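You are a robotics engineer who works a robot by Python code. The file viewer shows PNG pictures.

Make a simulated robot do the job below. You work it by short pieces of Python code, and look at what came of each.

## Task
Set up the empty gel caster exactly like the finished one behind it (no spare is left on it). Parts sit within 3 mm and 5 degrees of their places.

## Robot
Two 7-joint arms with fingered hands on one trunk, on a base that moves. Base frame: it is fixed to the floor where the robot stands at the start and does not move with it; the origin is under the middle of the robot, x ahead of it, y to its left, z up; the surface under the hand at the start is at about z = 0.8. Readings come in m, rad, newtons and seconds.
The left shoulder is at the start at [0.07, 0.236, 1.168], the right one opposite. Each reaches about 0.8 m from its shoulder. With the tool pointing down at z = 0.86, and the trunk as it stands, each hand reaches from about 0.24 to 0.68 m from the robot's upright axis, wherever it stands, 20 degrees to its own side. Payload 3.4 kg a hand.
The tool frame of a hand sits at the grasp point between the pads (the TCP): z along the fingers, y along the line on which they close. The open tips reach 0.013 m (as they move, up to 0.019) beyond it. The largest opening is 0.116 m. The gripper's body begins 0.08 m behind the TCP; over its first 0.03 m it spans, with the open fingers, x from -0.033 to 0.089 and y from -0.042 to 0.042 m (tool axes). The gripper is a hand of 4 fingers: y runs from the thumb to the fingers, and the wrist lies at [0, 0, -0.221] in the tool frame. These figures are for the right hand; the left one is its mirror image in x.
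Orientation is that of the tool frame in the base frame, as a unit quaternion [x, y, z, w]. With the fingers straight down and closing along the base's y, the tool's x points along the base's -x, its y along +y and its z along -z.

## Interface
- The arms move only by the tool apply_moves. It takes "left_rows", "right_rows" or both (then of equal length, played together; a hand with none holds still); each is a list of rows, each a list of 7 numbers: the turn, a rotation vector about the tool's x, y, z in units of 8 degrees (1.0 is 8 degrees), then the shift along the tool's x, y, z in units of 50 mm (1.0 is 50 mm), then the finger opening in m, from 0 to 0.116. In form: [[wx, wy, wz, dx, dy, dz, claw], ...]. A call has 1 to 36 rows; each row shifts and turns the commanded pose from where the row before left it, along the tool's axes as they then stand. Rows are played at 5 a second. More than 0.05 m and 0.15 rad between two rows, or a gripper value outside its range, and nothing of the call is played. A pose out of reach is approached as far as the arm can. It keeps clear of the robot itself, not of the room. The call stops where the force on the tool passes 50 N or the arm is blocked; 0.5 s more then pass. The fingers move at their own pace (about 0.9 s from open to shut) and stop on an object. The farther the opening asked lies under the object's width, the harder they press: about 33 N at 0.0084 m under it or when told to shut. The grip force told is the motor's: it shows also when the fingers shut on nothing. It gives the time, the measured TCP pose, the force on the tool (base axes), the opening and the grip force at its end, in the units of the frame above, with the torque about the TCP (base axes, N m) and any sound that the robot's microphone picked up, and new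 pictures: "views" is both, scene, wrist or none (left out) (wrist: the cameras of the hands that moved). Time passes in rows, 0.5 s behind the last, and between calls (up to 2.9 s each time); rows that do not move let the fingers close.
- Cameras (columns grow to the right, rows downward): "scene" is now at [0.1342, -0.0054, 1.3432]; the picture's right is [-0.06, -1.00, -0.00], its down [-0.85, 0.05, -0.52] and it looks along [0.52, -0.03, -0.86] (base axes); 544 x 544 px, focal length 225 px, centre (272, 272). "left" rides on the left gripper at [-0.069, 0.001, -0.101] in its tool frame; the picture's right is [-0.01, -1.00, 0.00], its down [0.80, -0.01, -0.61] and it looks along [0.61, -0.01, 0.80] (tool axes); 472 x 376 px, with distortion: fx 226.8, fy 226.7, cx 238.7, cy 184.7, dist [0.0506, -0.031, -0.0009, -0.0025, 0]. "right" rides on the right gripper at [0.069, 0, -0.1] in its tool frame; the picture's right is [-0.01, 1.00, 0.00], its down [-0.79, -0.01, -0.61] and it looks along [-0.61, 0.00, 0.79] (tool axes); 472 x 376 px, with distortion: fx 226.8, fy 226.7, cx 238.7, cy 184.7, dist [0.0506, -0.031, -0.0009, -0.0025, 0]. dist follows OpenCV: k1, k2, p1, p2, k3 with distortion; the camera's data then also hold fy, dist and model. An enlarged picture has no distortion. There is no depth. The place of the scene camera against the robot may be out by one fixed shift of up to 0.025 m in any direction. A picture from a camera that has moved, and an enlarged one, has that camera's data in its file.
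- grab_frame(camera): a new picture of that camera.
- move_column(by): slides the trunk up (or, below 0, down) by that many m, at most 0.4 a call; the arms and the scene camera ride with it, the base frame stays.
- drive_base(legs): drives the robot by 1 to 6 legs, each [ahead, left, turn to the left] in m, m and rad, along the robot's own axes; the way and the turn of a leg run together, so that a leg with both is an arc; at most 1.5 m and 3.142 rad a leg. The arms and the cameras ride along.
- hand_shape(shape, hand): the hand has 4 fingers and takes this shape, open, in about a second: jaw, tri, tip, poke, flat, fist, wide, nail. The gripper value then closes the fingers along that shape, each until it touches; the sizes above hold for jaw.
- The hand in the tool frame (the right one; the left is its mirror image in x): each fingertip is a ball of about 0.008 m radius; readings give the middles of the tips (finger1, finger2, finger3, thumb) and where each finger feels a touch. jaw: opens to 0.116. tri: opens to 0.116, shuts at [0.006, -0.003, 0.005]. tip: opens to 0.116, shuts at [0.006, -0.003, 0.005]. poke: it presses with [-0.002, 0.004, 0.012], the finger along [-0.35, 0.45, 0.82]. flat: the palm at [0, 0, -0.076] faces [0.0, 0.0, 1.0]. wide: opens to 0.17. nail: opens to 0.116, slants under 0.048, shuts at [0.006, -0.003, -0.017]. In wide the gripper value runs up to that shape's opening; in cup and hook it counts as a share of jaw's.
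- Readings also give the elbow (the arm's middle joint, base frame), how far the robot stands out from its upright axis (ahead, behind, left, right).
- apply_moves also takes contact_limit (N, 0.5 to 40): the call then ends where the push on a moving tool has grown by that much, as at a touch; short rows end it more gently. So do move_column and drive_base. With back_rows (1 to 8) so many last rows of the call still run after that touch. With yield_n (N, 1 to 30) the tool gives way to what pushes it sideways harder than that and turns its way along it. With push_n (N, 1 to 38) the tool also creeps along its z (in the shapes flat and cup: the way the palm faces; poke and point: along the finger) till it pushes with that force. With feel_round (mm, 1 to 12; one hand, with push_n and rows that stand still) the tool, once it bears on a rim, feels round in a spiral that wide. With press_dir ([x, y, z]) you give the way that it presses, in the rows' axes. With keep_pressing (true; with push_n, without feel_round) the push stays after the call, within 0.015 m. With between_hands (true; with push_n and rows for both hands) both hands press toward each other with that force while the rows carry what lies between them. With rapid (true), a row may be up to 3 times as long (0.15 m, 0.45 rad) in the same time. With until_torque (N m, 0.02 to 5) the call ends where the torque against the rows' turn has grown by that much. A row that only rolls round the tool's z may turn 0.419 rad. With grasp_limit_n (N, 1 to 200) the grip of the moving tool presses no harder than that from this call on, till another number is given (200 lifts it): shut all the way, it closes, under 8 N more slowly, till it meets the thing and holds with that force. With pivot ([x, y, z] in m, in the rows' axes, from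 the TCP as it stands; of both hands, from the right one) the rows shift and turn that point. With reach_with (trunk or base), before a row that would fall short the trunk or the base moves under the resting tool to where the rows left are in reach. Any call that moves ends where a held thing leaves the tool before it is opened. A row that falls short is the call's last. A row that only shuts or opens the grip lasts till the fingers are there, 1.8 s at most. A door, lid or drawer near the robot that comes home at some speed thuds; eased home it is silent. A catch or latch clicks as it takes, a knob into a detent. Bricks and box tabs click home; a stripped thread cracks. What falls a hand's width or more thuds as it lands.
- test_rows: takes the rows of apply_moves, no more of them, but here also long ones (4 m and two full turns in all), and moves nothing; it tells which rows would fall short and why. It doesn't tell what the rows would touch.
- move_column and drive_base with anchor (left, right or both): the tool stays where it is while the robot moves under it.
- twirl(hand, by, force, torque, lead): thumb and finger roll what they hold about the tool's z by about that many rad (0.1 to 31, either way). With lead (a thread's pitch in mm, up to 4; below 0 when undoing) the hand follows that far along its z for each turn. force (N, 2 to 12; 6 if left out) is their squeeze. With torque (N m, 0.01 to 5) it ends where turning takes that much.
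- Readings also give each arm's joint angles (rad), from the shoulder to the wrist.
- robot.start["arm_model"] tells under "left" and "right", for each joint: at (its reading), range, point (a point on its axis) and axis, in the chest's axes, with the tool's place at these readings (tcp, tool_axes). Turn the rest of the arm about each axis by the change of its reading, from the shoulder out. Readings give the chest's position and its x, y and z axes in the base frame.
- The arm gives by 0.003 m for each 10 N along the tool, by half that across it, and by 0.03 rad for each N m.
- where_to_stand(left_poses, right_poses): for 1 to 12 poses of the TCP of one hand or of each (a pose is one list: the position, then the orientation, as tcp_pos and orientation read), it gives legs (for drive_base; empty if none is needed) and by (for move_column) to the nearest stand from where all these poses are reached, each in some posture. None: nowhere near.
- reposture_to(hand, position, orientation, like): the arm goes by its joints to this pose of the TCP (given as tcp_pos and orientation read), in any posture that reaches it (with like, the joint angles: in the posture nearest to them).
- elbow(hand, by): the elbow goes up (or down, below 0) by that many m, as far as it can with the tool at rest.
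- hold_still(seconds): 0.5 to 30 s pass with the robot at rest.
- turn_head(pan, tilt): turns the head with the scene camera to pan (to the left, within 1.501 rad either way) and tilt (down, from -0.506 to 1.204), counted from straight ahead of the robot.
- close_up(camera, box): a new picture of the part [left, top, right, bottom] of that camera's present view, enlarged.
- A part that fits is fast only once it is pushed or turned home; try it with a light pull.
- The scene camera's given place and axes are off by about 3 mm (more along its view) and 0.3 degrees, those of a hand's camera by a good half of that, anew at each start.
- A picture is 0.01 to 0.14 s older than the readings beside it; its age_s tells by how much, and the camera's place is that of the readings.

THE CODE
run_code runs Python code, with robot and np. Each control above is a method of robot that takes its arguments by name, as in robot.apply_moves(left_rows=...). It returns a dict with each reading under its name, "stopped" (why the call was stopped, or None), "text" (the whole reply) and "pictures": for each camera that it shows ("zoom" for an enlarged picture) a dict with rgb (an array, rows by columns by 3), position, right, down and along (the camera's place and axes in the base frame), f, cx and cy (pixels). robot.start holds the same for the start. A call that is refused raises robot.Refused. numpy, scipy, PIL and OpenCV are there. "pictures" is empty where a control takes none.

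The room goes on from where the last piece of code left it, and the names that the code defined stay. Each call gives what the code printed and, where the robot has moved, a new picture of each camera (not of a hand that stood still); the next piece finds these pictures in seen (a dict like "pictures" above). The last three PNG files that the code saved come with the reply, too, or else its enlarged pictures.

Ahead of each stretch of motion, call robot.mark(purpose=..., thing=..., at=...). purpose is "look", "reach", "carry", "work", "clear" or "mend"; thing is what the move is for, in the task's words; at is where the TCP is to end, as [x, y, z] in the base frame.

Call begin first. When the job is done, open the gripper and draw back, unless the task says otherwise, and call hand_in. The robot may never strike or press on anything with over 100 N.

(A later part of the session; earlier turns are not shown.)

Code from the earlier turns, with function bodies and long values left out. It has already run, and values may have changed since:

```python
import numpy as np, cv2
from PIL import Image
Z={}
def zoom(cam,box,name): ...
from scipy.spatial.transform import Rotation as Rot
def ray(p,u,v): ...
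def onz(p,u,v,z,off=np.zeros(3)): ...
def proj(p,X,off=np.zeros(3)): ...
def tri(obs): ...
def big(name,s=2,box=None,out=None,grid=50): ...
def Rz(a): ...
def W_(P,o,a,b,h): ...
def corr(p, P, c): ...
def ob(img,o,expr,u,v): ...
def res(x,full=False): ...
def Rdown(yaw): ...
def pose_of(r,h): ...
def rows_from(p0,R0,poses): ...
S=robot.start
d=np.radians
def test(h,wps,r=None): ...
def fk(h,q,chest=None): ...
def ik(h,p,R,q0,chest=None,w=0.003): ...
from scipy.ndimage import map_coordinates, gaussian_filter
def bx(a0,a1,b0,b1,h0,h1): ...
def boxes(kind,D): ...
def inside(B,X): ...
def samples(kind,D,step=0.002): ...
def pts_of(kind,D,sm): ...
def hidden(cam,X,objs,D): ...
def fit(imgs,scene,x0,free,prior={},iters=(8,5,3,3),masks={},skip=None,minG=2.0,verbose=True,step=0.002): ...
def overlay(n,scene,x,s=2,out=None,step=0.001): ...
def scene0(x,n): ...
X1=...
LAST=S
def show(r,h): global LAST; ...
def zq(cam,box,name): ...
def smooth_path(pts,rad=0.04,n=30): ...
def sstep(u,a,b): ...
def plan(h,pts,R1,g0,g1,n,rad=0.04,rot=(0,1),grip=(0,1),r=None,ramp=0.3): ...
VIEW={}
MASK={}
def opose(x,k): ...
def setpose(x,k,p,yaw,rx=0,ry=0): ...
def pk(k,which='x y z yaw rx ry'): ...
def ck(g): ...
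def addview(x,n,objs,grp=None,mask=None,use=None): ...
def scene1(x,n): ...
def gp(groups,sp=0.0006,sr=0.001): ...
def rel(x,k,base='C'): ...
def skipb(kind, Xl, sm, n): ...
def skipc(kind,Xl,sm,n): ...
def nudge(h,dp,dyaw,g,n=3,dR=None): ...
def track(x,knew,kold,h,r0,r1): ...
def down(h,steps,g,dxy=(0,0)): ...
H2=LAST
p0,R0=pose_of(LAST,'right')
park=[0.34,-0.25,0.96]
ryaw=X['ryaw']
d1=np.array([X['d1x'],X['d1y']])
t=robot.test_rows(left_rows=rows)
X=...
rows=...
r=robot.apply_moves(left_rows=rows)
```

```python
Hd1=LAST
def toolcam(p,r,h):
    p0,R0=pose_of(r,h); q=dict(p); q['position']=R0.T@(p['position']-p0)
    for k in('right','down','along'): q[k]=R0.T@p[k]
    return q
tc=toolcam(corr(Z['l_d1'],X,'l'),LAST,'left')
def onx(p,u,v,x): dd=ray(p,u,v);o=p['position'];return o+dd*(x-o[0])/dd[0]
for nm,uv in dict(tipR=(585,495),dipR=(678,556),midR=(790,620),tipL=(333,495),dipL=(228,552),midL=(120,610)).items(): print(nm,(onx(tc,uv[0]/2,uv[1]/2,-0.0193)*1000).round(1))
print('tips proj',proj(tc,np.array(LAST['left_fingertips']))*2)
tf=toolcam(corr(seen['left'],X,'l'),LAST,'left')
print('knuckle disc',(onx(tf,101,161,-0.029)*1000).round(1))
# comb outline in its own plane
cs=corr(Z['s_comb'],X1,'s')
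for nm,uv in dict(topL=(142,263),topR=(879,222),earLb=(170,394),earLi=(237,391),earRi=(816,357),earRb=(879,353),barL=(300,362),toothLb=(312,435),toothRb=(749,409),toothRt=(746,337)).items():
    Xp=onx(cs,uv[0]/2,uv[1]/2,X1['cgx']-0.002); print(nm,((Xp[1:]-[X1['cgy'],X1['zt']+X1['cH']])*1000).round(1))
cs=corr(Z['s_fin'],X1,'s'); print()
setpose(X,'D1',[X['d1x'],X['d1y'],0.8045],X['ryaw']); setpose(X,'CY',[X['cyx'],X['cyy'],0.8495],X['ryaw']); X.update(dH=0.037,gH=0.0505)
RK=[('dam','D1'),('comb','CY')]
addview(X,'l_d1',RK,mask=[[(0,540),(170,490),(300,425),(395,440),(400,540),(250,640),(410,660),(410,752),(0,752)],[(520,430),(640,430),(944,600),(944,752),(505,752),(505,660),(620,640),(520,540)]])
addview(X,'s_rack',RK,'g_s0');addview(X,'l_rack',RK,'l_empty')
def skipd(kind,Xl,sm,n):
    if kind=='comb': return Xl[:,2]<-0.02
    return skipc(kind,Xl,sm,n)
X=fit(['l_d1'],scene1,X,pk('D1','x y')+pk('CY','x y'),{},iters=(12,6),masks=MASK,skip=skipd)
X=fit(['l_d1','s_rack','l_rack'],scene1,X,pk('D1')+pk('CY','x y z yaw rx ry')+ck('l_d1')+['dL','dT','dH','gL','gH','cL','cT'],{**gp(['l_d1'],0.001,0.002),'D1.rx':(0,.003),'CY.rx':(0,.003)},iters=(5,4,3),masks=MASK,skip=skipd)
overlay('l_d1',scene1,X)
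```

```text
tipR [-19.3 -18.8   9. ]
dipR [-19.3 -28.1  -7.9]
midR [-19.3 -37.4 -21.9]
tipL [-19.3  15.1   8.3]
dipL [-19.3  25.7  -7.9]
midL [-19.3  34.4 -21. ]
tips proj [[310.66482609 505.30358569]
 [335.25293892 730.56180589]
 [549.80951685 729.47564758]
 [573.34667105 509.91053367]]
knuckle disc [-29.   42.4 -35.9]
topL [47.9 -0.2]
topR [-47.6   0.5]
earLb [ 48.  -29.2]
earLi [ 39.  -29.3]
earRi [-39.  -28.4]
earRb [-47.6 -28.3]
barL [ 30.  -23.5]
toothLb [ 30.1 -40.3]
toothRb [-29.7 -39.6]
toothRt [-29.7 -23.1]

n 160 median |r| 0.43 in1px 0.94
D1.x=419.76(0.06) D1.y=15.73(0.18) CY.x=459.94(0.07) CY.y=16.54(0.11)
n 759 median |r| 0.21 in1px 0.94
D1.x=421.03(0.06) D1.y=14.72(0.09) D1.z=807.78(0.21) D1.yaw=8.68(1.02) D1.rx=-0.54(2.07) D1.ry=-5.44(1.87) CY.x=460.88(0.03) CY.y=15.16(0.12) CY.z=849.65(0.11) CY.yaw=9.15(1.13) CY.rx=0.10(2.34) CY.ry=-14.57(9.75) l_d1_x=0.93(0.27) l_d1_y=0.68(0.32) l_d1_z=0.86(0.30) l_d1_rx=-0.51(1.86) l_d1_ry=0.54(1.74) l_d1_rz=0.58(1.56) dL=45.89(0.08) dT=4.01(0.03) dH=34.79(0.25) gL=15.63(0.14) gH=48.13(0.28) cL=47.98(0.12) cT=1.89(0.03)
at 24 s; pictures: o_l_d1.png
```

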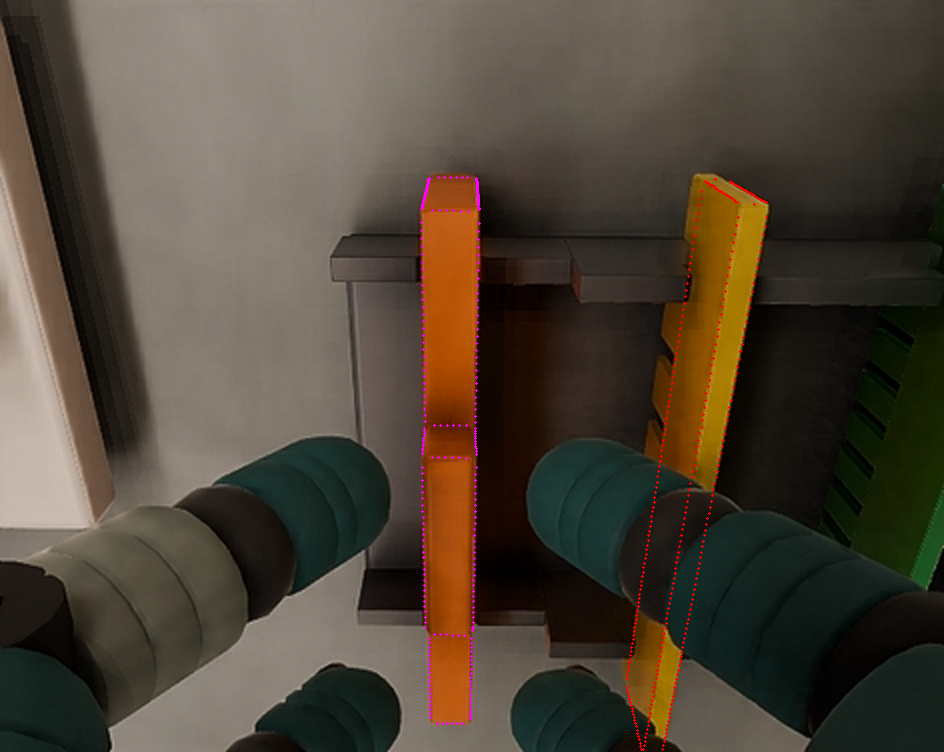

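```python
def camT(p): 
    Rm=np.stack([p['right'],p['down'],p['along']],1);U,_,Vt=np.linalg.svd(Rm); return np.array(p['position']),U@Vt
pc,Rc=camT(S['pictures']['left']); p0,R0=pose_of(S,'left'); MT=(R0.T@(pc-p0),R0.T@Rc); print(MT[0].round(4),MT[1].round(4))
pc,Rc=camT(seen['left']); p0,R0=pose_of(LAST,'left'); print((R0.T@(pc-p0)).round(4),(R0.T@Rc).round(4))
print('seen',seen['left']['position'],'zoom',Z['l_d1']['position'],Z['l_d1']['f'],Z['l_d1']['cx'],Z['l_d1']['cy'])
def in_tool(x,n,k):
    # pose of object k in the tool frame, by way of the camera that took n
    cam=scene1(x,n)[0]; pc,Rc=camT(cam); p,R=opose(x,k)
    m=corr(dict(position=MT[0],right=MT[1][:,0],down=MT[1][:,1],along=MT[1][:,2]),x,'l'); pm,Rm=camT(m)
    return pm+Rm@Rc.T@(p-pc), Rm@Rc.T@R
def tool_of(x,n):
    cam=scene1(x,n)[0]; pc,Rc=camT(cam)
    pm,Rm=camT(corr(dict(position=MT[0],right=MT[1][:,0],down=MT[1][:,1],along=MT[1][:,2]),x,'l'))
    Rt=Rc@Rm.T; return pc-Rt@pm,Rt
p,R=in_tool(X,'l_d1','D1'); print('dam bottom in tool',(p*1000).round(1),'top',((p+R@[0,0,X['dH']])*1000).round(1),'\n',R.round(4))
print('tool',tool_of(X,'l_d1'))
m=dict(Z['l_d1']); m.update(position=MT[0],right=MT[1][:,0],down=MT[1][:,1],along=MT[1][:,2]); m=corr(m,X,'l')
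tips=np.array(LAST['left_fingertips']); uv=proj(m,tips)*2; rad=2*m['f']*0.008/((tips-m['position'])@m['along']); print(uv,rad)
im=cv2.resize(Z['l_d1']['rgb'],None,fx=2,fy=2,interpolation=cv2.INTER_CUBIC).copy()
for (u,v),rr in zip(uv,rad): cv2.circle(im,(int(u),int(v)),int(rr),(255,0,255),1)
Image.fromarray(im).save('tips.png')
```

```text
[-0.0687  0.0011 -0.0989] [[-9.700e-03  7.942e-01  6.076e-01]
 [-1.000e+00 -7.500e-03 -6.100e-03]
 [-3.000e-04 -6.076e-01  7.942e-01]]
[-0.0689 -0.0022 -0.0989] [[-1.010e-02  7.941e-01  6.077e-01]
 [-9.999e-01 -8.600e-03 -5.400e-03]
 [ 9.000e-04 -6.077e-01  7.942e-01]]
seen [0.4207 0.0812 0.9777] zoom [0.4207 0.0812 0.9777] 434.7 232.8 346.9
dam bottom in tool [-2.9  2.7 70.6] top [-3.   2.8 35.8] 
 [[ 1.0e-04 -1.0e+00 -2.8e-03]
 [-1.0e+00 -1.0e-04  3.0e-03]
 [-3.0e-03  2.8e-03 -1.0e+00]]
tool (array([0.42358772, 0.0116847 , 0.87838284]), array([[ 0.00878339, -0.9999586 ,  0.00237595],
       [-0.99995903, -0.00877814,  0.00220887],
       [-0.00218792, -0.00239526, -0.99999474]]))
[[334.79478801 504.59250336]
 [355.34716396 730.13334101]
 [569.97422543 728.80831236]
 [597.55007664 508.96121506]] [61.42299632 50.86131065 50.73294583 61.16529331]
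at 24 s; pictures: tips.png
```

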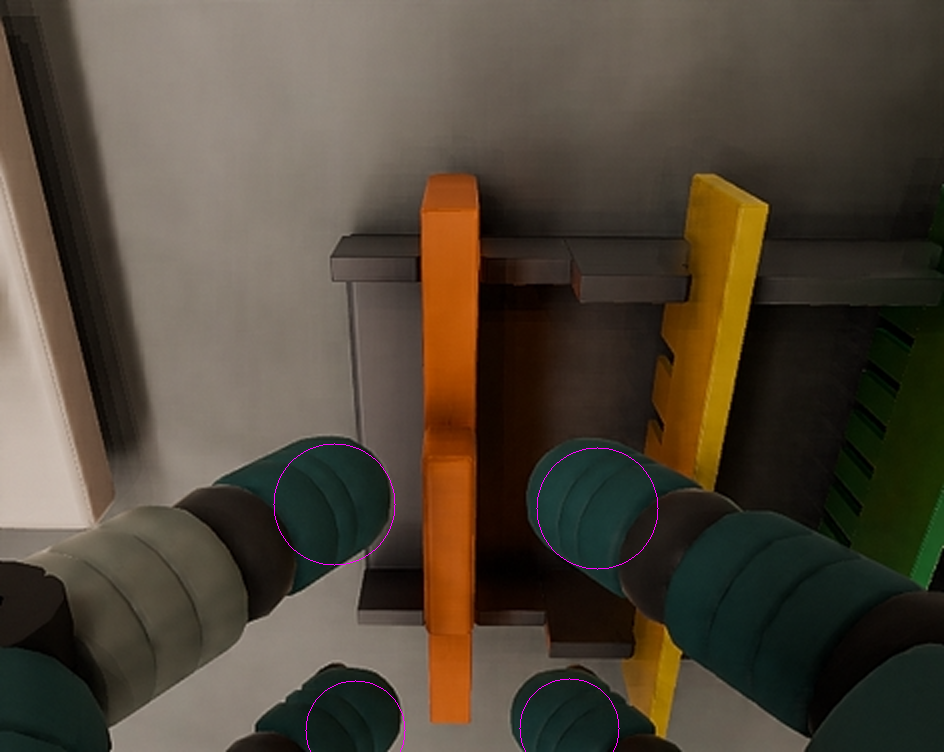

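```python
def trows(steps,g,w=(0,0,0)):
    rows=[]
    for i,s in enumerate(steps):
        rows.append([float(a)/d(8) if i==0 else 0. for a in w]+[float(a)/50 for a in s]+[float(g)])
    return rows
rows=trows([(-1.6,1.1,4),(-0.8,0.5,5)]+[(0,0,5)]*5+[(0,0,3.7)],0.014)
r=robot.apply_moves(left_rows=rows,contact_limit=4); show(r,'left')
if r['stopped'] is None:
    r=robot.apply_moves(left_rows=[[0,0,0,0,0,0,0.0]],grasp_limit_n=14); show(r,'left')
zq('left',[130,20,350,250],'l_d1g'); big('l_d1g')
```

```text
stopped: None | t 26.6 
 pos [0.4168 0.0164 0.8402] yaw -179.51 z-axis [ 0.0028  0.0028 -1.    ]
  left_ft_force [1.2, 0.2, -0.9]
  left_ft_torque [-0.01, -0.03, -0.02]
  left_finger_gap 0.0145
  left_finger_force 0.0
  left_shape jaw
  left_fingertips [[-0.0197, 0.0145, 0.0052], [0.0189, 0.0152, 0.005], [0.0183, -0.0144, 0.004], [-0.0186, -0.0144, 0.0037]]
  left_joint angles [1.335, 0.363, -1.632, 1.717, -1.815, 1.463, 1.384]
  left_elbow [0.3317, 0.3053, 1.103]
  left joints allow a turn about the tool's z of [4.363, -1.92]
  robot x, y, heading [-0.0009, 0.0036, 0.002]
  chest position [0.0026, -0.0009, 1.1663]
stopped: None | t 27.7 
 pos [0.4169 0.0165 0.8398] yaw -179.51 z-axis [ 0.0028  0.0028 -1.    ]
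  left_ft_force [0.3, -0.4, 0.2]
  left_mean force [0.25, 0.06, 0.2]
  left_ft_torque [0.02, 0.0, 0.01]
  left_finger_gap 0.005
  left_finger_force 14.0
  left_shape jaw
  left_fingertips [[-0.0188, 0.0087, 0.0045], [0.0197, 0.009, 0.0049], [0.019, -0.0103, 0.0046], [-0.0195, -0.0096, 0.0038]]
  left_touch [[-0.0188, 0.0034, 0.0039], [0.019, 0.0029, 0.0048], [0.0188, -0.0046, 0.0042], [-0.0191, -0.0051, 0.0031]]
  left_joint angles [1.335, 0.363, -1.632, 1.717, -1.815, 1.461, 1.384]
  left_elbow [0.3317, 0.3053, 1.103]
  left joints allow a turn about the tool's z of [4.363, -1.92]
  robot x, y, heading [-0.0009, 0.0036, 0.002]
  chest position [0.0028, -0.0009, 1.1663]
at 28 s; pictures: scene, left, b_l_d1g.png
```

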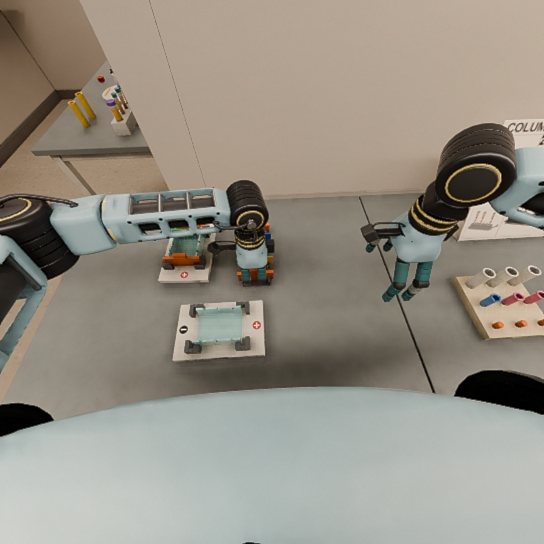

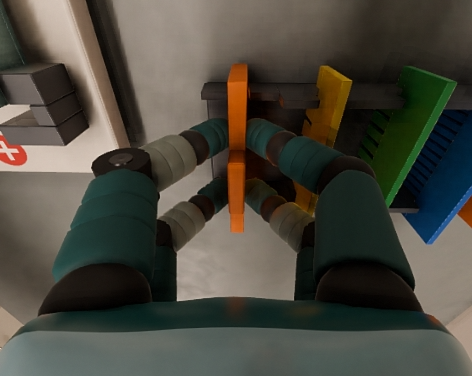

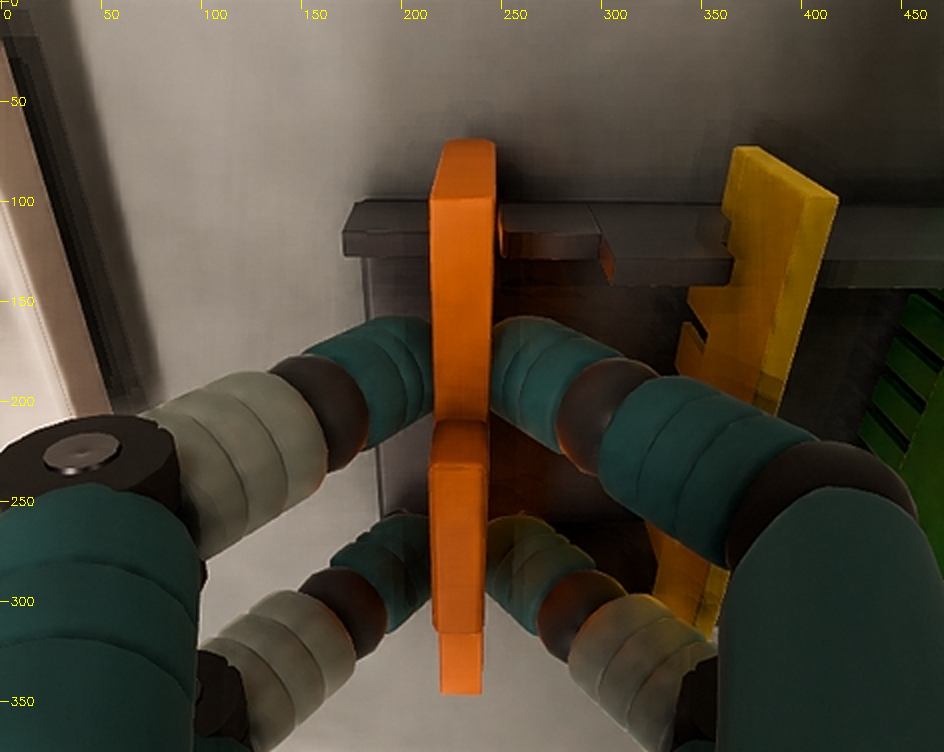

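```python
Gd1=LAST
setpose(X,'D1g',opose(X,'D1')[0],X['D1.yaw'])
FM=[[(0,400),(280,345),(360,305),(424,305),(424,752),(0,752)],[(497,305),(560,305),(944,440),(944,752),(492,752)]]
addview(X,'l_d1g',[('dam','D1g'),('comb','CY')],mask=FM)
X=fit(['l_d1g'],scene1,X,['l_d1g_x','l_d1g_y','l_d1g_z'],gp(['l_d1g'],0.003,0.002),iters=(14,8),masks=MASK,skip=skipd)
X=fit(['l_d1g'],scene1,X,pk('D1g')+['l_d1g_x','l_d1g_y','l_d1g_z'],gp(['l_d1g'],0.003,0.002),iters=(6,4,3),masks=MASK,skip=skipd)
p,R=in_tool(X,'l_d1g','D1g'); print('dam bottom in tool',(p*1000).round(1),'top',((p+R@[0,0,X['dH']])*1000).round(1),'\n',R.round(4))
overlay('l_d1g',scene1,X)
c,Rc=opose(X,'C'); slot=c+Rc@[0.0548,0,0]; print(slot)
p0,R0=pose_of(LAST,'left')
tgt=[slot[0],slot[1],0.896]
rows,poses=plan('left',[[p0[0],p0[1],0.915],[slot[0]+0.02,slot[1]-0.004,0.915],tgt],Rdown(X['C.yaw']+np.pi),0,0,22,rad=[0.035,0.03],rot=(0.25,0.97),ramp=0.35)
print(np.array([q[0] for q in poses]).round(3)[:10]); print(robot.test_rows(left_rows=rows)['text'])
```

```text
n 186 median |r| 1.62 in1px 0.37
l_d1g_x=-4.00(0.09) l_d1g_y=2.54(0.18) l_d1g_z=-5.25(0.28)
n 176 median |r| 0.28 in1px 0.9
D1g.x=425.10(1.29) D1g.y=14.40(1.25) D1g.z=806.38(7.16) D1g.yaw=15.87(1.48) D1g.rx=10.83(17.09) D1g.ry=-39.29(2.57) l_d1g_x=-0.98(1.23) l_d1g_y=-0.15(1.12) l_d1g_z=0.83(2.47)
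dam bottom in tool [ 1.  -8.5 35.3] top [ 1.2 -7.2  0.6] 
 [[-0.0061 -1.      0.007 ]
 [-0.9992  0.0064  0.0389]
 [-0.0389 -0.0067 -0.9992]]
[0.2861201  0.04523984 0.82193978]
rows 22 max step mm 12.2 max turn rad 0.167
[[0.417 0.016 0.841]
 [0.417 0.016 0.845]
 [0.417 0.016 0.851]
 [0.417 0.016 0.859]
 [0.417 0.016 0.868]
 [0.417 0.016 0.879]
 [0.416 0.017 0.891]
 [0.411 0.018 0.902]
 [0.403 0.02  0.911]
 [0.391 0.022 0.914]]
every row is in reach
left fingertips at the last pose, as now bent (base frame): [[0.306, 0.054, 0.893], [0.268, 0.054, 0.892], [0.268, 0.035, 0.893], [0.306, 0.035, 0.893]]
at 28 s; pictures: scene, o_l_d1g.png
```

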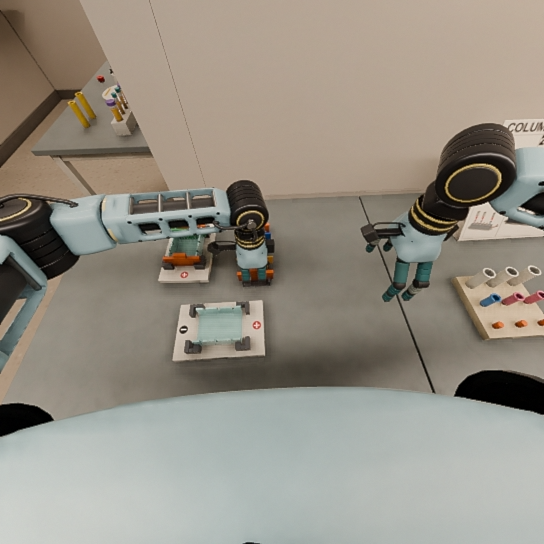

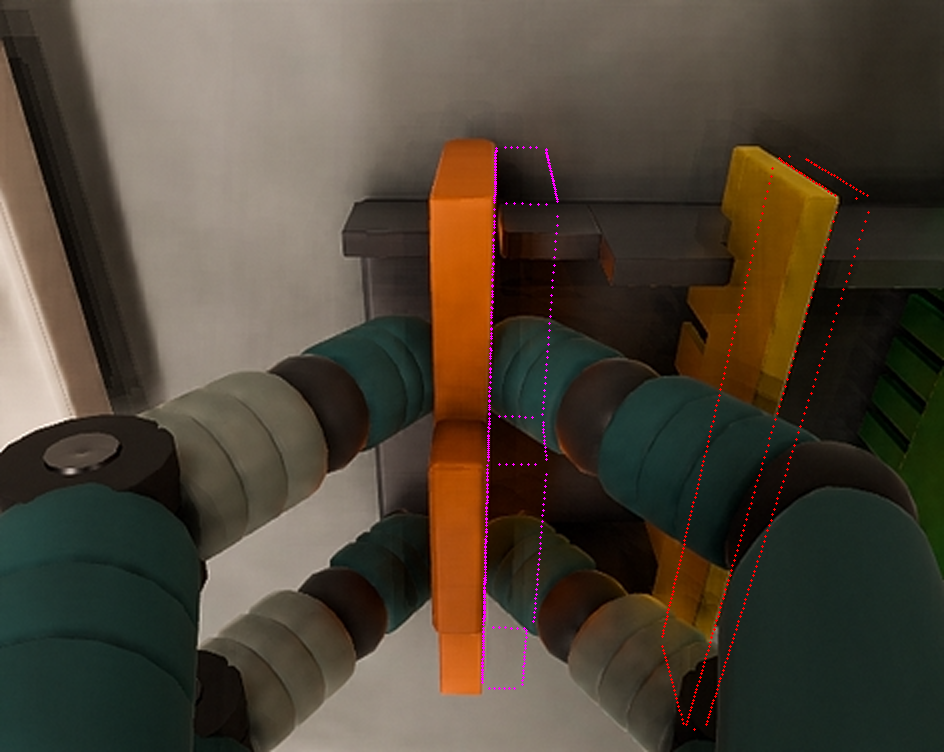

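```python
def set_from(x,k,p,R):
    yaw=np.arctan2(R[1,0],R[0,0]); w=Rot.from_matrix(R@Rz(yaw).T).as_rotvec(); setpose(x,k,p,yaw,w[0],w[1])
def place_held(x,n,k,pt,Rt):
    p,R=tool_of(x,n); set_from(x,k,p+R@pt,R@Rt)
Rheld=np.array([[0,-1,0],[-1,0,0],[0,0,-1.]])
for k in ck('l_d1g'): X[k]=0.
VIEW['l_d1g']=([('dam','D1g')],'l_d1g',None)
place_held(X,'l_d1g','D1g',np.array([-0.0005,0.0005,0.033]),Rheld)
X=fit(['l_d1g'],scene1,X,pk('D1g'),{},iters=(8,5,4,3),masks=MASK,skip=skipd,step=0.0015)
HD=in_tool(X,'l_d1g','D1g'); p,R=HD; print('dam bottom in tool',(p*1000).round(1),'top',((p+R@[0,0,X['dH']])*1000).round(1),'\n',R.round(4))
overlay('l_d1g',scene1,X); print(tool_of(X,'l_d1g')[0],Z['l_d1g']['position'],seen['left']['position'] if 'left' in seen else '')
```

```text
n 192 median |r| 0.2 in1px 0.98
D1g.x=417.80(0.13) D1g.y=16.25(0.23) D1g.z=810.08(0.31) D1g.yaw=14.92(1.49) D1g.rx=18.31(5.02) D1g.ry=-36.34(3.25)
dam bottom in tool [-0.6 -0.3 32.4] top [-0.1  1.  -2.4] 
 [[-0.005  -0.9999  0.0145]
 [-0.9993  0.0055  0.036 ]
 [-0.0361 -0.0143 -0.9992]]
[0.41751321 0.01555871 0.84246226] [0.4157 0.0839 0.9416] [0.4157 0.0839 0.9416]
at 28 s; pictures: o_l_d1g.png
```

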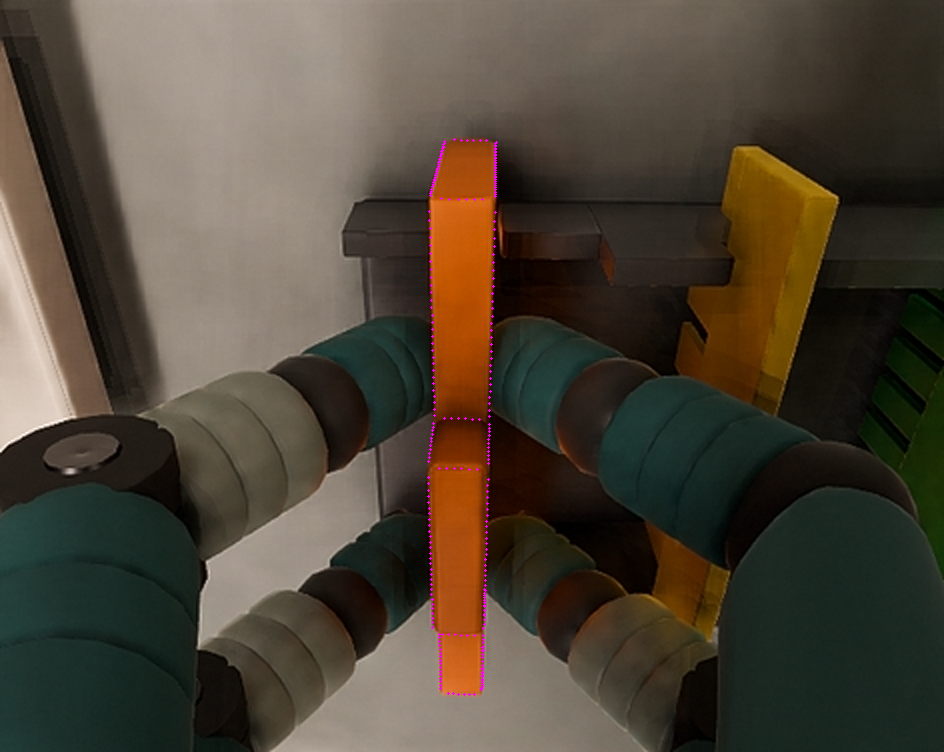

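```python
def tool_for(held,p,R):
    Rt=R@held[1].T; return p-Rt@held[0],Rt
c,Rc=opose(X,'C')
pt,Rt=tool_for(HD,c+Rc@[0.0548,0,0.040],Rc); print(pt)
p0,R0=pose_of(LAST,'left')
rows,poses=plan('left',[[p0[0],p0[1],0.915],[pt[0]+0.02,pt[1]-0.004,0.915],pt],Rt,0,0,22,rad=[0.035,0.03],rot=(0.2,1.0),ramp=0.25)
print(np.array([q[0] for q in poses]).round(3)[:8])
t=robot.test_rows(left_rows=rows); print(t['text'])
if 'every row is in reach' in t['text'] and np.linalg.norm(np.array(rows)[:,:3],axis=1).max()*d(8)<0.15:
    robot.mark(purpose='carry',thing='near orange dam',at=[float(pt[0]),float(pt[1]),0.857])
    r=robot.apply_moves(left_rows=rows); show(r,'left')
    zq('left',[90,0,390,245],'l_p1'); zq('scene',[185,275,285,375],'s_p1'); big('l_p1'); big('s_p1')
```

```text
[0.28601057 0.04434886 0.89432093]
rows 22 max step mm 11.2 max turn rad 0.137
[[0.417 0.016 0.841]
 [0.417 0.016 0.846]
 [0.417 0.016 0.853]
 [0.417 0.016 0.863]
 [0.417 0.016 0.873]
 [0.417 0.017 0.885]
 [0.415 0.017 0.896]
 [0.409 0.018 0.905]]
every row is in reach
left fingertips at the last pose, as now bent (base frame): [[0.306, 0.053, 0.891], [0.268, 0.054, 0.891], [0.268, 0.034, 0.891], [0.306, 0.034, 0.891]]
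stopped: None | t 32.5 
 pos [0.2872 0.0445 0.895 ] yaw 89.64 z-axis [-0.0199  0.0281 -0.9994]
  left_ft_force [-0.4, 0.6, -1.3]
  left_ft_torque [0.01, -0.03, -0.02]
  left_finger_gap 0.0052
  left_finger_force 13.6
  left_shape jaw
  left_fingertips [[-0.0188, 0.0087, 0.0045], [0.0197, 0.009, 0.0049], [0.019, -0.0103, 0.0046], [-0.0195, -0.0096, 0.0038]]
  left_touch [[-0.0197, 0.0038, 0.0038], [0.0184, 0.0029, 0.0051], [0.0191, -0.0056, 0.0056], [-0.0189, -0.005, 0.0041]]
  left_joint angles [1.438, 0.496, -1.651, 2.258, -1.73, 1.56, 0.194]
  left_elbow [0.3213, 0.3423, 1.1316]
  left joints allow a turn about the tool's z of [3.142, -2.793]
  robot x, y, heading [-0.0009, 0.0036, 0.002]
  chest position [0.0029, -0.0008, 1.1692]
at 32 s; pictures: scene, left, b_l_p1.png, b_s_p1.png
```

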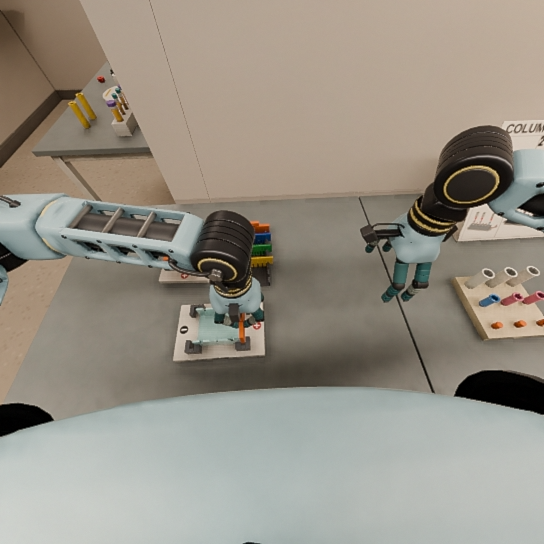

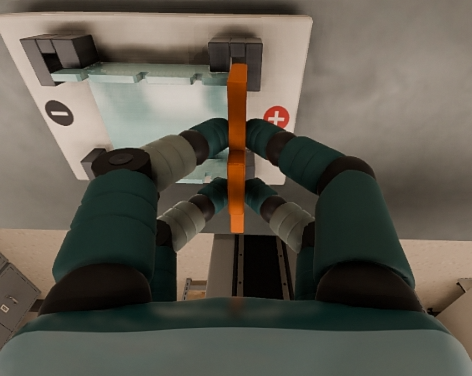

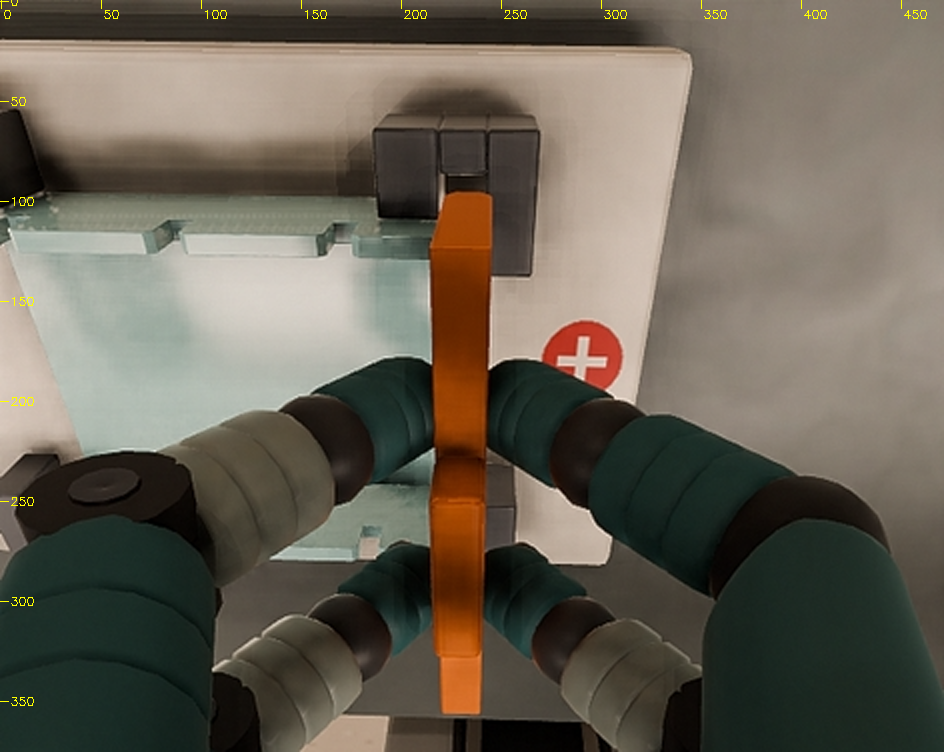

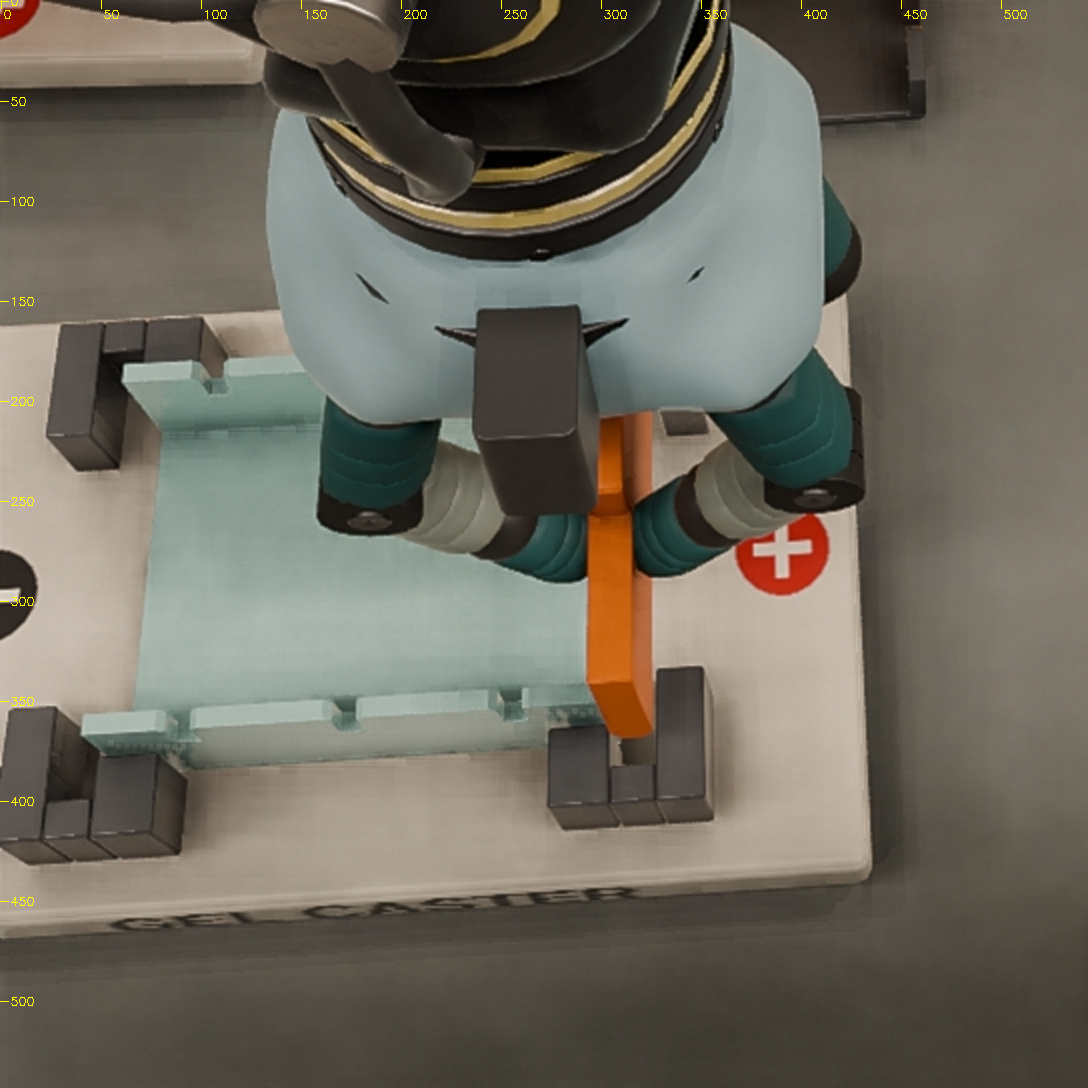

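```python
def coarse(x,n,skip=skipd,rng_=0.005,st=0.0007,zs=(-0.002,0,0.002)):
    # grid search of the camera's shift (base axes) on the edges of the fitted objects
    cam,objs,Dd,use=scene1(x,n); G=gaussian_filter(Z[n]['rgb'].astype(float),(1.2,1.2,0)); gy,gx=np.gradient(G,axis=(0,1)); Xs=[];Ts=[]
    for j in use:
        kind,p,R=objs[j]; sm=samples(kind,Dd,0.002); Xl=pts_of(kind,Dd,sm); Xw=Xl@R.T+p
        ok=~hidden(cam['position'],Xw,objs,Dd)&~skip(kind,Xl,sm,n)&((Xw-cam['position'])@cam['along']>0.02); Xs.append(Xw[ok]);Ts.append(R.T[sm[ok,1].astype(int)])
    Xs=np.vstack(Xs);Ts=np.vstack(Ts); uv=proj(cam,Xs); H,Wd=G.shape[:2]
    ok=(uv[:,0]>10)&(uv[:,0]<Wd-10)&(uv[:,1]>10)&(uv[:,1]<H-10)
    for poly in MASK.get(n,[]): ok&=np.array([cv2.pointPolygonTest(np.array(poly,np.float32),(float(a),float(b)),False)<0 for a,b in uv])
    Xs,Ts=Xs[ok],Ts[ok]; tt=proj(cam,Xs+Ts*5e-4)-proj(cam,Xs); tt/=np.linalg.norm(tt,axis=1)[:,None]+1e-9; nn=np.c_[-tt[:,1],tt[:,0]]; best=(-1,None)
    for a in np.arange(-rng_,rng_+1e-6,st):
        for b in np.arange(-rng_,rng_+1e-6,st):
            for c in zs:
                uv=proj(cam,Xs,np.array([a,b,c])); i=np.clip(uv[:,1].astype(int),0,H-1); j=np.clip(uv[:,0].astype(int),0,Wd-1)
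                s=np.sqrt(np.linalg.norm(gx[i,j]*nn[:,:1]+gy[i,j]*nn[:,1:],axis=1)).mean()
                if s>best[0]: best=(s,np.array([a,b,c]))
    o=camT(cam)[1].T@best[1]; g=VIEW[n][1]
    for k,v in zip('xyz',o): x[g+'_'+k]+=v
    print(n,'coarse',best[1].round(4),round(best[0],2))
FM2=[[(0,460),(150,425),(280,390),(380,345),(425,345),(425,752),(0,752),(0,560)],[(494,345),(560,345),(944,500),(944,752),(490,752)],[(140,560),(425,530),(425,752),(140,752)]]
def measure(x,tag,static,kind,k,held,smask,lmask=FM2,strip=(420,500,185)):
    ln,sn='l_'+tag,'s_'+tag; ns=len(static)
    addview(x,ln,static,mask=lmask+[[(strip[0],strip[2]),(strip[1],strip[2]),(strip[1],752),(strip[0],752)]]); coarse(x,ln)
    x=fit([ln],scene1,x,ck(ln),gp([ln],0.003,0.004),iters=(5,3),masks=MASK,skip=skipd,verbose=False)
    place_held(x,ln,k,*held); addview(x,ln,static+[(kind,k)],mask=lmask,use=[ns])
    x=fit([ln],scene1,x,pk(k),{},iters=(6,4,3),masks=MASK,skip=skipd,step=0.0015,verbose=False)
    print('hand cam only',[(a*1000).round(1) for a in rel(x,k)])
    addview(x,ln,static+[(kind,k)],mask=lmask); ims=[ln]
    if smask is not None:
        addview(x,sn,static+[(kind,k)],mask=smask,use=list(range(ns))); coarse(x,sn); VIEW[sn]=(static+[(kind,k)],sn,None); ims.append(sn)
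    x=fit(ims,scene1,x,sum([ck(n) for n in ims],[])+pk(k),gp(ims,0.003,0.003),iters=(4,3,3),masks=MASK,skip=skipd,step=0.0015)
    print('in caster (mm, mrad)',[(a*1000).round(2) for a in rel(x,k)])
    for n in ims: overlay(n,scene1,x)
    return x
ST=[('caster','C'),('tray','T')]
X=measure(X,'p1',ST,'dam','D1h',HD,[[(255,0),(870,0),(875,510),(740,520),(690,585),(640,580),(640,415),(598,420),(584,590),(480,570),(312,540),(315,400),(262,300)]])
```

```text
l_p1 coarse [-0.0008 -0.0015 -0.002 ] 4.19
hand cam only [array([56.1,  1.1, 42.7]), array([-10.9,  -7.8,  -0.2])]
s_p1 coarse [-0.0001 -0.0001  0.    ] 4.39
n 1668 median |r| 0.31 in1px 0.88
l_p1_x=1.38(0.25) l_p1_y=-0.67(0.28) l_p1_z=0.65(0.21) l_p1_rx=-1.47(1.79) l_p1_ry=-1.03(1.42) l_p1_rz=-1.30(1.05) s_p1_x=0.08(0.74) s_p1_y=0.61(0.66) s_p1_z=0.04(0.36) s_p1_rx=0.86(1.27) s_p1_ry=0.13(1.35) s_p1_rz=0.64(0.74) D1h.x=287.31(0.22) D1h.y=43.71(0.09) D1h.z=863.73(0.26) D1h.yaw=-1569.39(1.39) D1h.rx=-2.92(2.73) D1h.ry=-7.81(5.45)
in caster (mm, mrad) [array([56.33,  1.19, 41.79]), array([ 7.81, -2.92,  1.88])]
at 32 s; pictures: o_l_p1.png, o_s_p1.png
```

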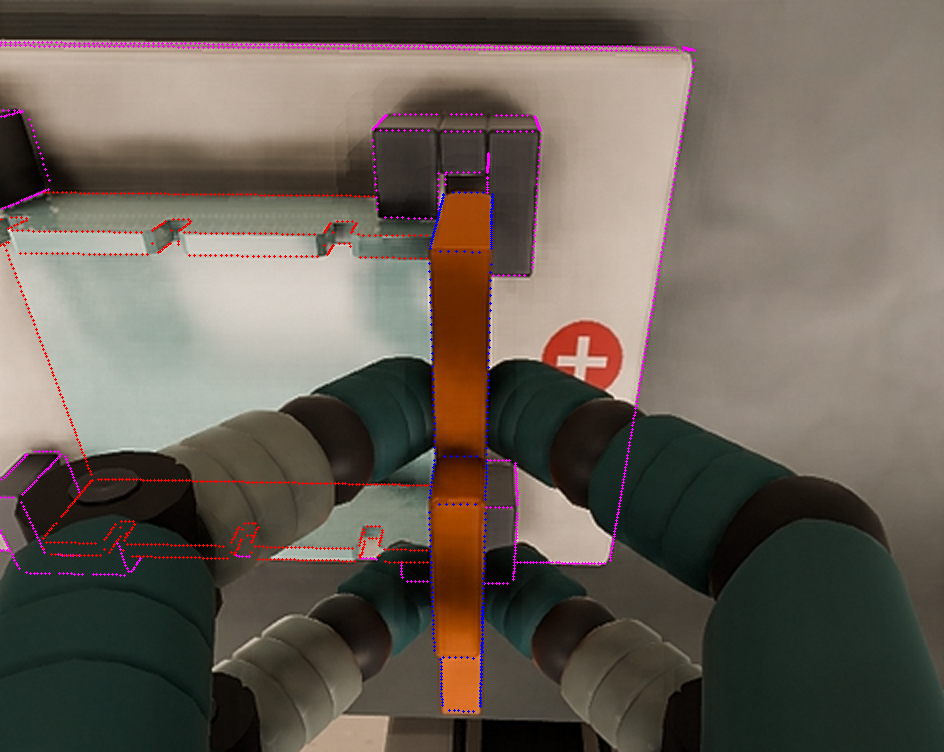

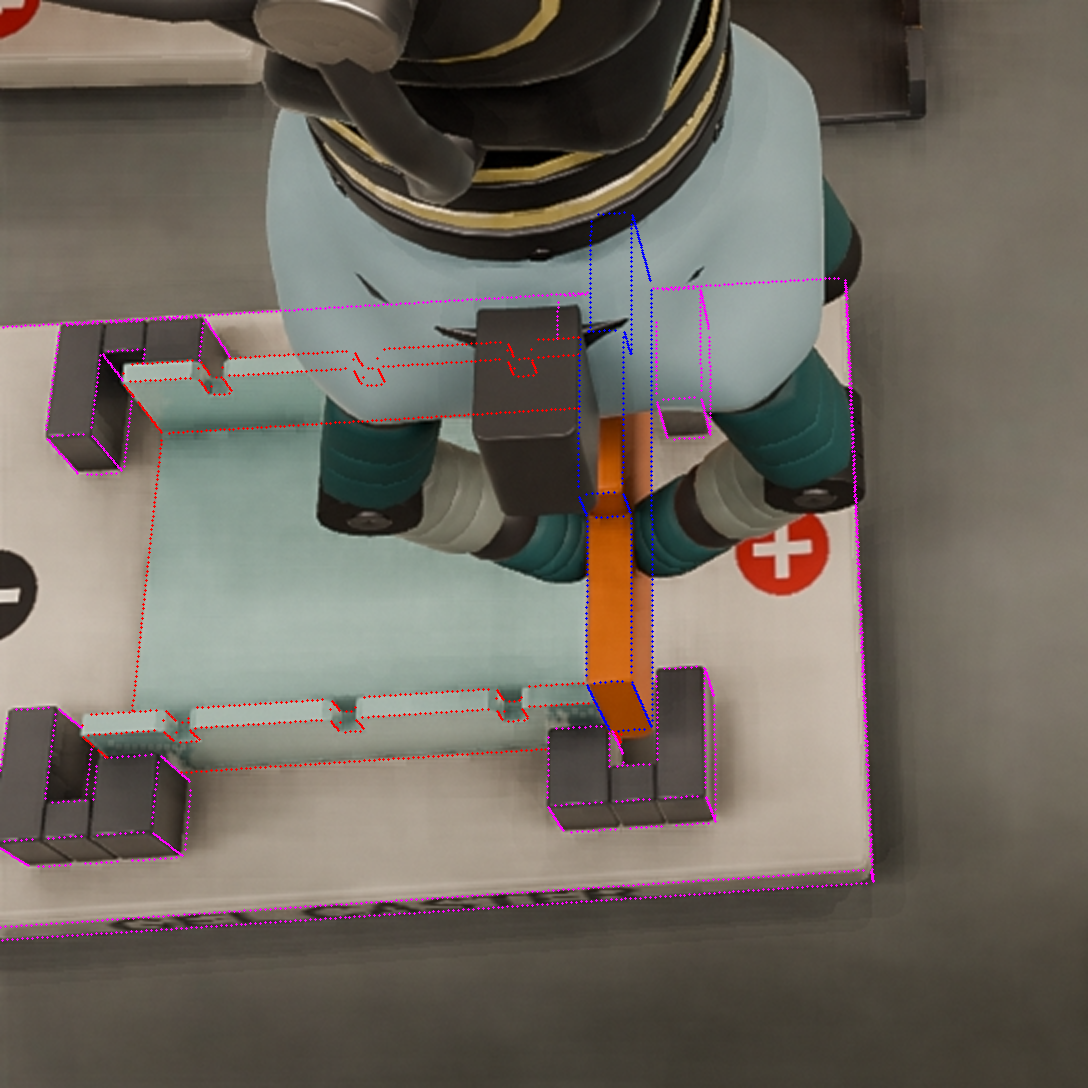

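```python
Y=dict(X); Y['dH']+=0.003; Y['gH']+=0.003; Y['D1h.z']-=0.003; Y['D1g.z']-=0.003; Y['D1.z']-=0.003
ims=['l_p1','s_p1','l_d1g','l_d1','s_rack','l_rack']
Y=fit(ims,scene1,Y,ck('l_p1')+ck('s_p1')+ck('l_d1')+pk('D1h')+pk('D1g')+pk('D1')+['dH','gH','dL','gL'],{**gp(['l_p1','s_p1','l_d1'],0.003,0.003),'D1.rx':(0,0.002)},iters=(4,3,3),masks=MASK,skip=skipd,step=0.0015)
print('in caster (mm, mrad)',[(a*1000).round(2) for a in rel(Y,'D1h')])
print(in_tool(Y,'l_p1','D1h'),in_tool(Y,'l_d1g','D1g'))
overlay('s_p1',scene1,Y); overlay('l_p1',scene1,Y)
```

```text
n 2920 median |r| 0.25 in1px 0.92
l_p1_x=1.33(0.25) l_p1_y=-0.37(0.26) l_p1_z=0.51(0.21) l_p1_rx=0.69(1.66) l_p1_ry=0.03(1.37) l_p1_rz=-2.72(1.02) s_p1_x=0.42(0.73) s_p1_y=0.55(0.65) s_p1_z=0.14(0.36) s_p1_rx=0.69(1.27) s_p1_ry=-0.46(1.34) s_p1_rz=0.87(0.74) l_d1_x=0.93(0.38) l_d1_y=0.66(0.41) l_d1_z=0.90(0.23) l_d1_rx=-0.69(2.65) l_d1_ry=0.53(2.39) l_d1_rz=0.93(1.89) D1h.x=287.13(0.24) D1h.y=43.66(0.10) D1h.z=863.84(0.32) D1h.yaw=-1567.90(1.39) D1h.rx=-2.46(2.74) D1h.ry=-3.56(5.74) D1g.x=417.81(0.13) D1g.y=16.16(0.23) D1g.z=809.97(0.37) D1g.yaw=14.94(1.46) D1g.rx=19.35(4.85) D1g.ry=-36.56(3.20) D1.x=421.04(0.05) D1.y=14.70(0.07) D1.z=807.79(0.16) D1.yaw=8.25(0.88) D1.rx=-0.19(1.54) D1.ry=-5.33(1.55) dH=34.79(0.19) gH=48.11(0.22) dL=45.99(0.06) gL=15.59(0.08)
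in caster (mm, mrad) [array([56.38,  1.01, 41.9 ]), array([ 3.56, -2.47,  3.37])]
(array([-0.00044093, -0.00012971,  0.03263695]), array([[-0.00709184, -0.99975097,  0.02115906],
       [-0.99937883,  0.00781648,  0.03436348],
       [-0.03452031, -0.02090221, -0.99918539]])) (array([-0.00048144, -0.00028392,  0.03249766]), array([[-0.00500802, -0.99986708,  0.01551575],
       [-0.99932789,  0.00556756,  0.03623214],
       [-0.03631371, -0.01532387, -0.99922294]]))
at 32 s; pictures: o_s_p1.png, o_l_p1.png
```

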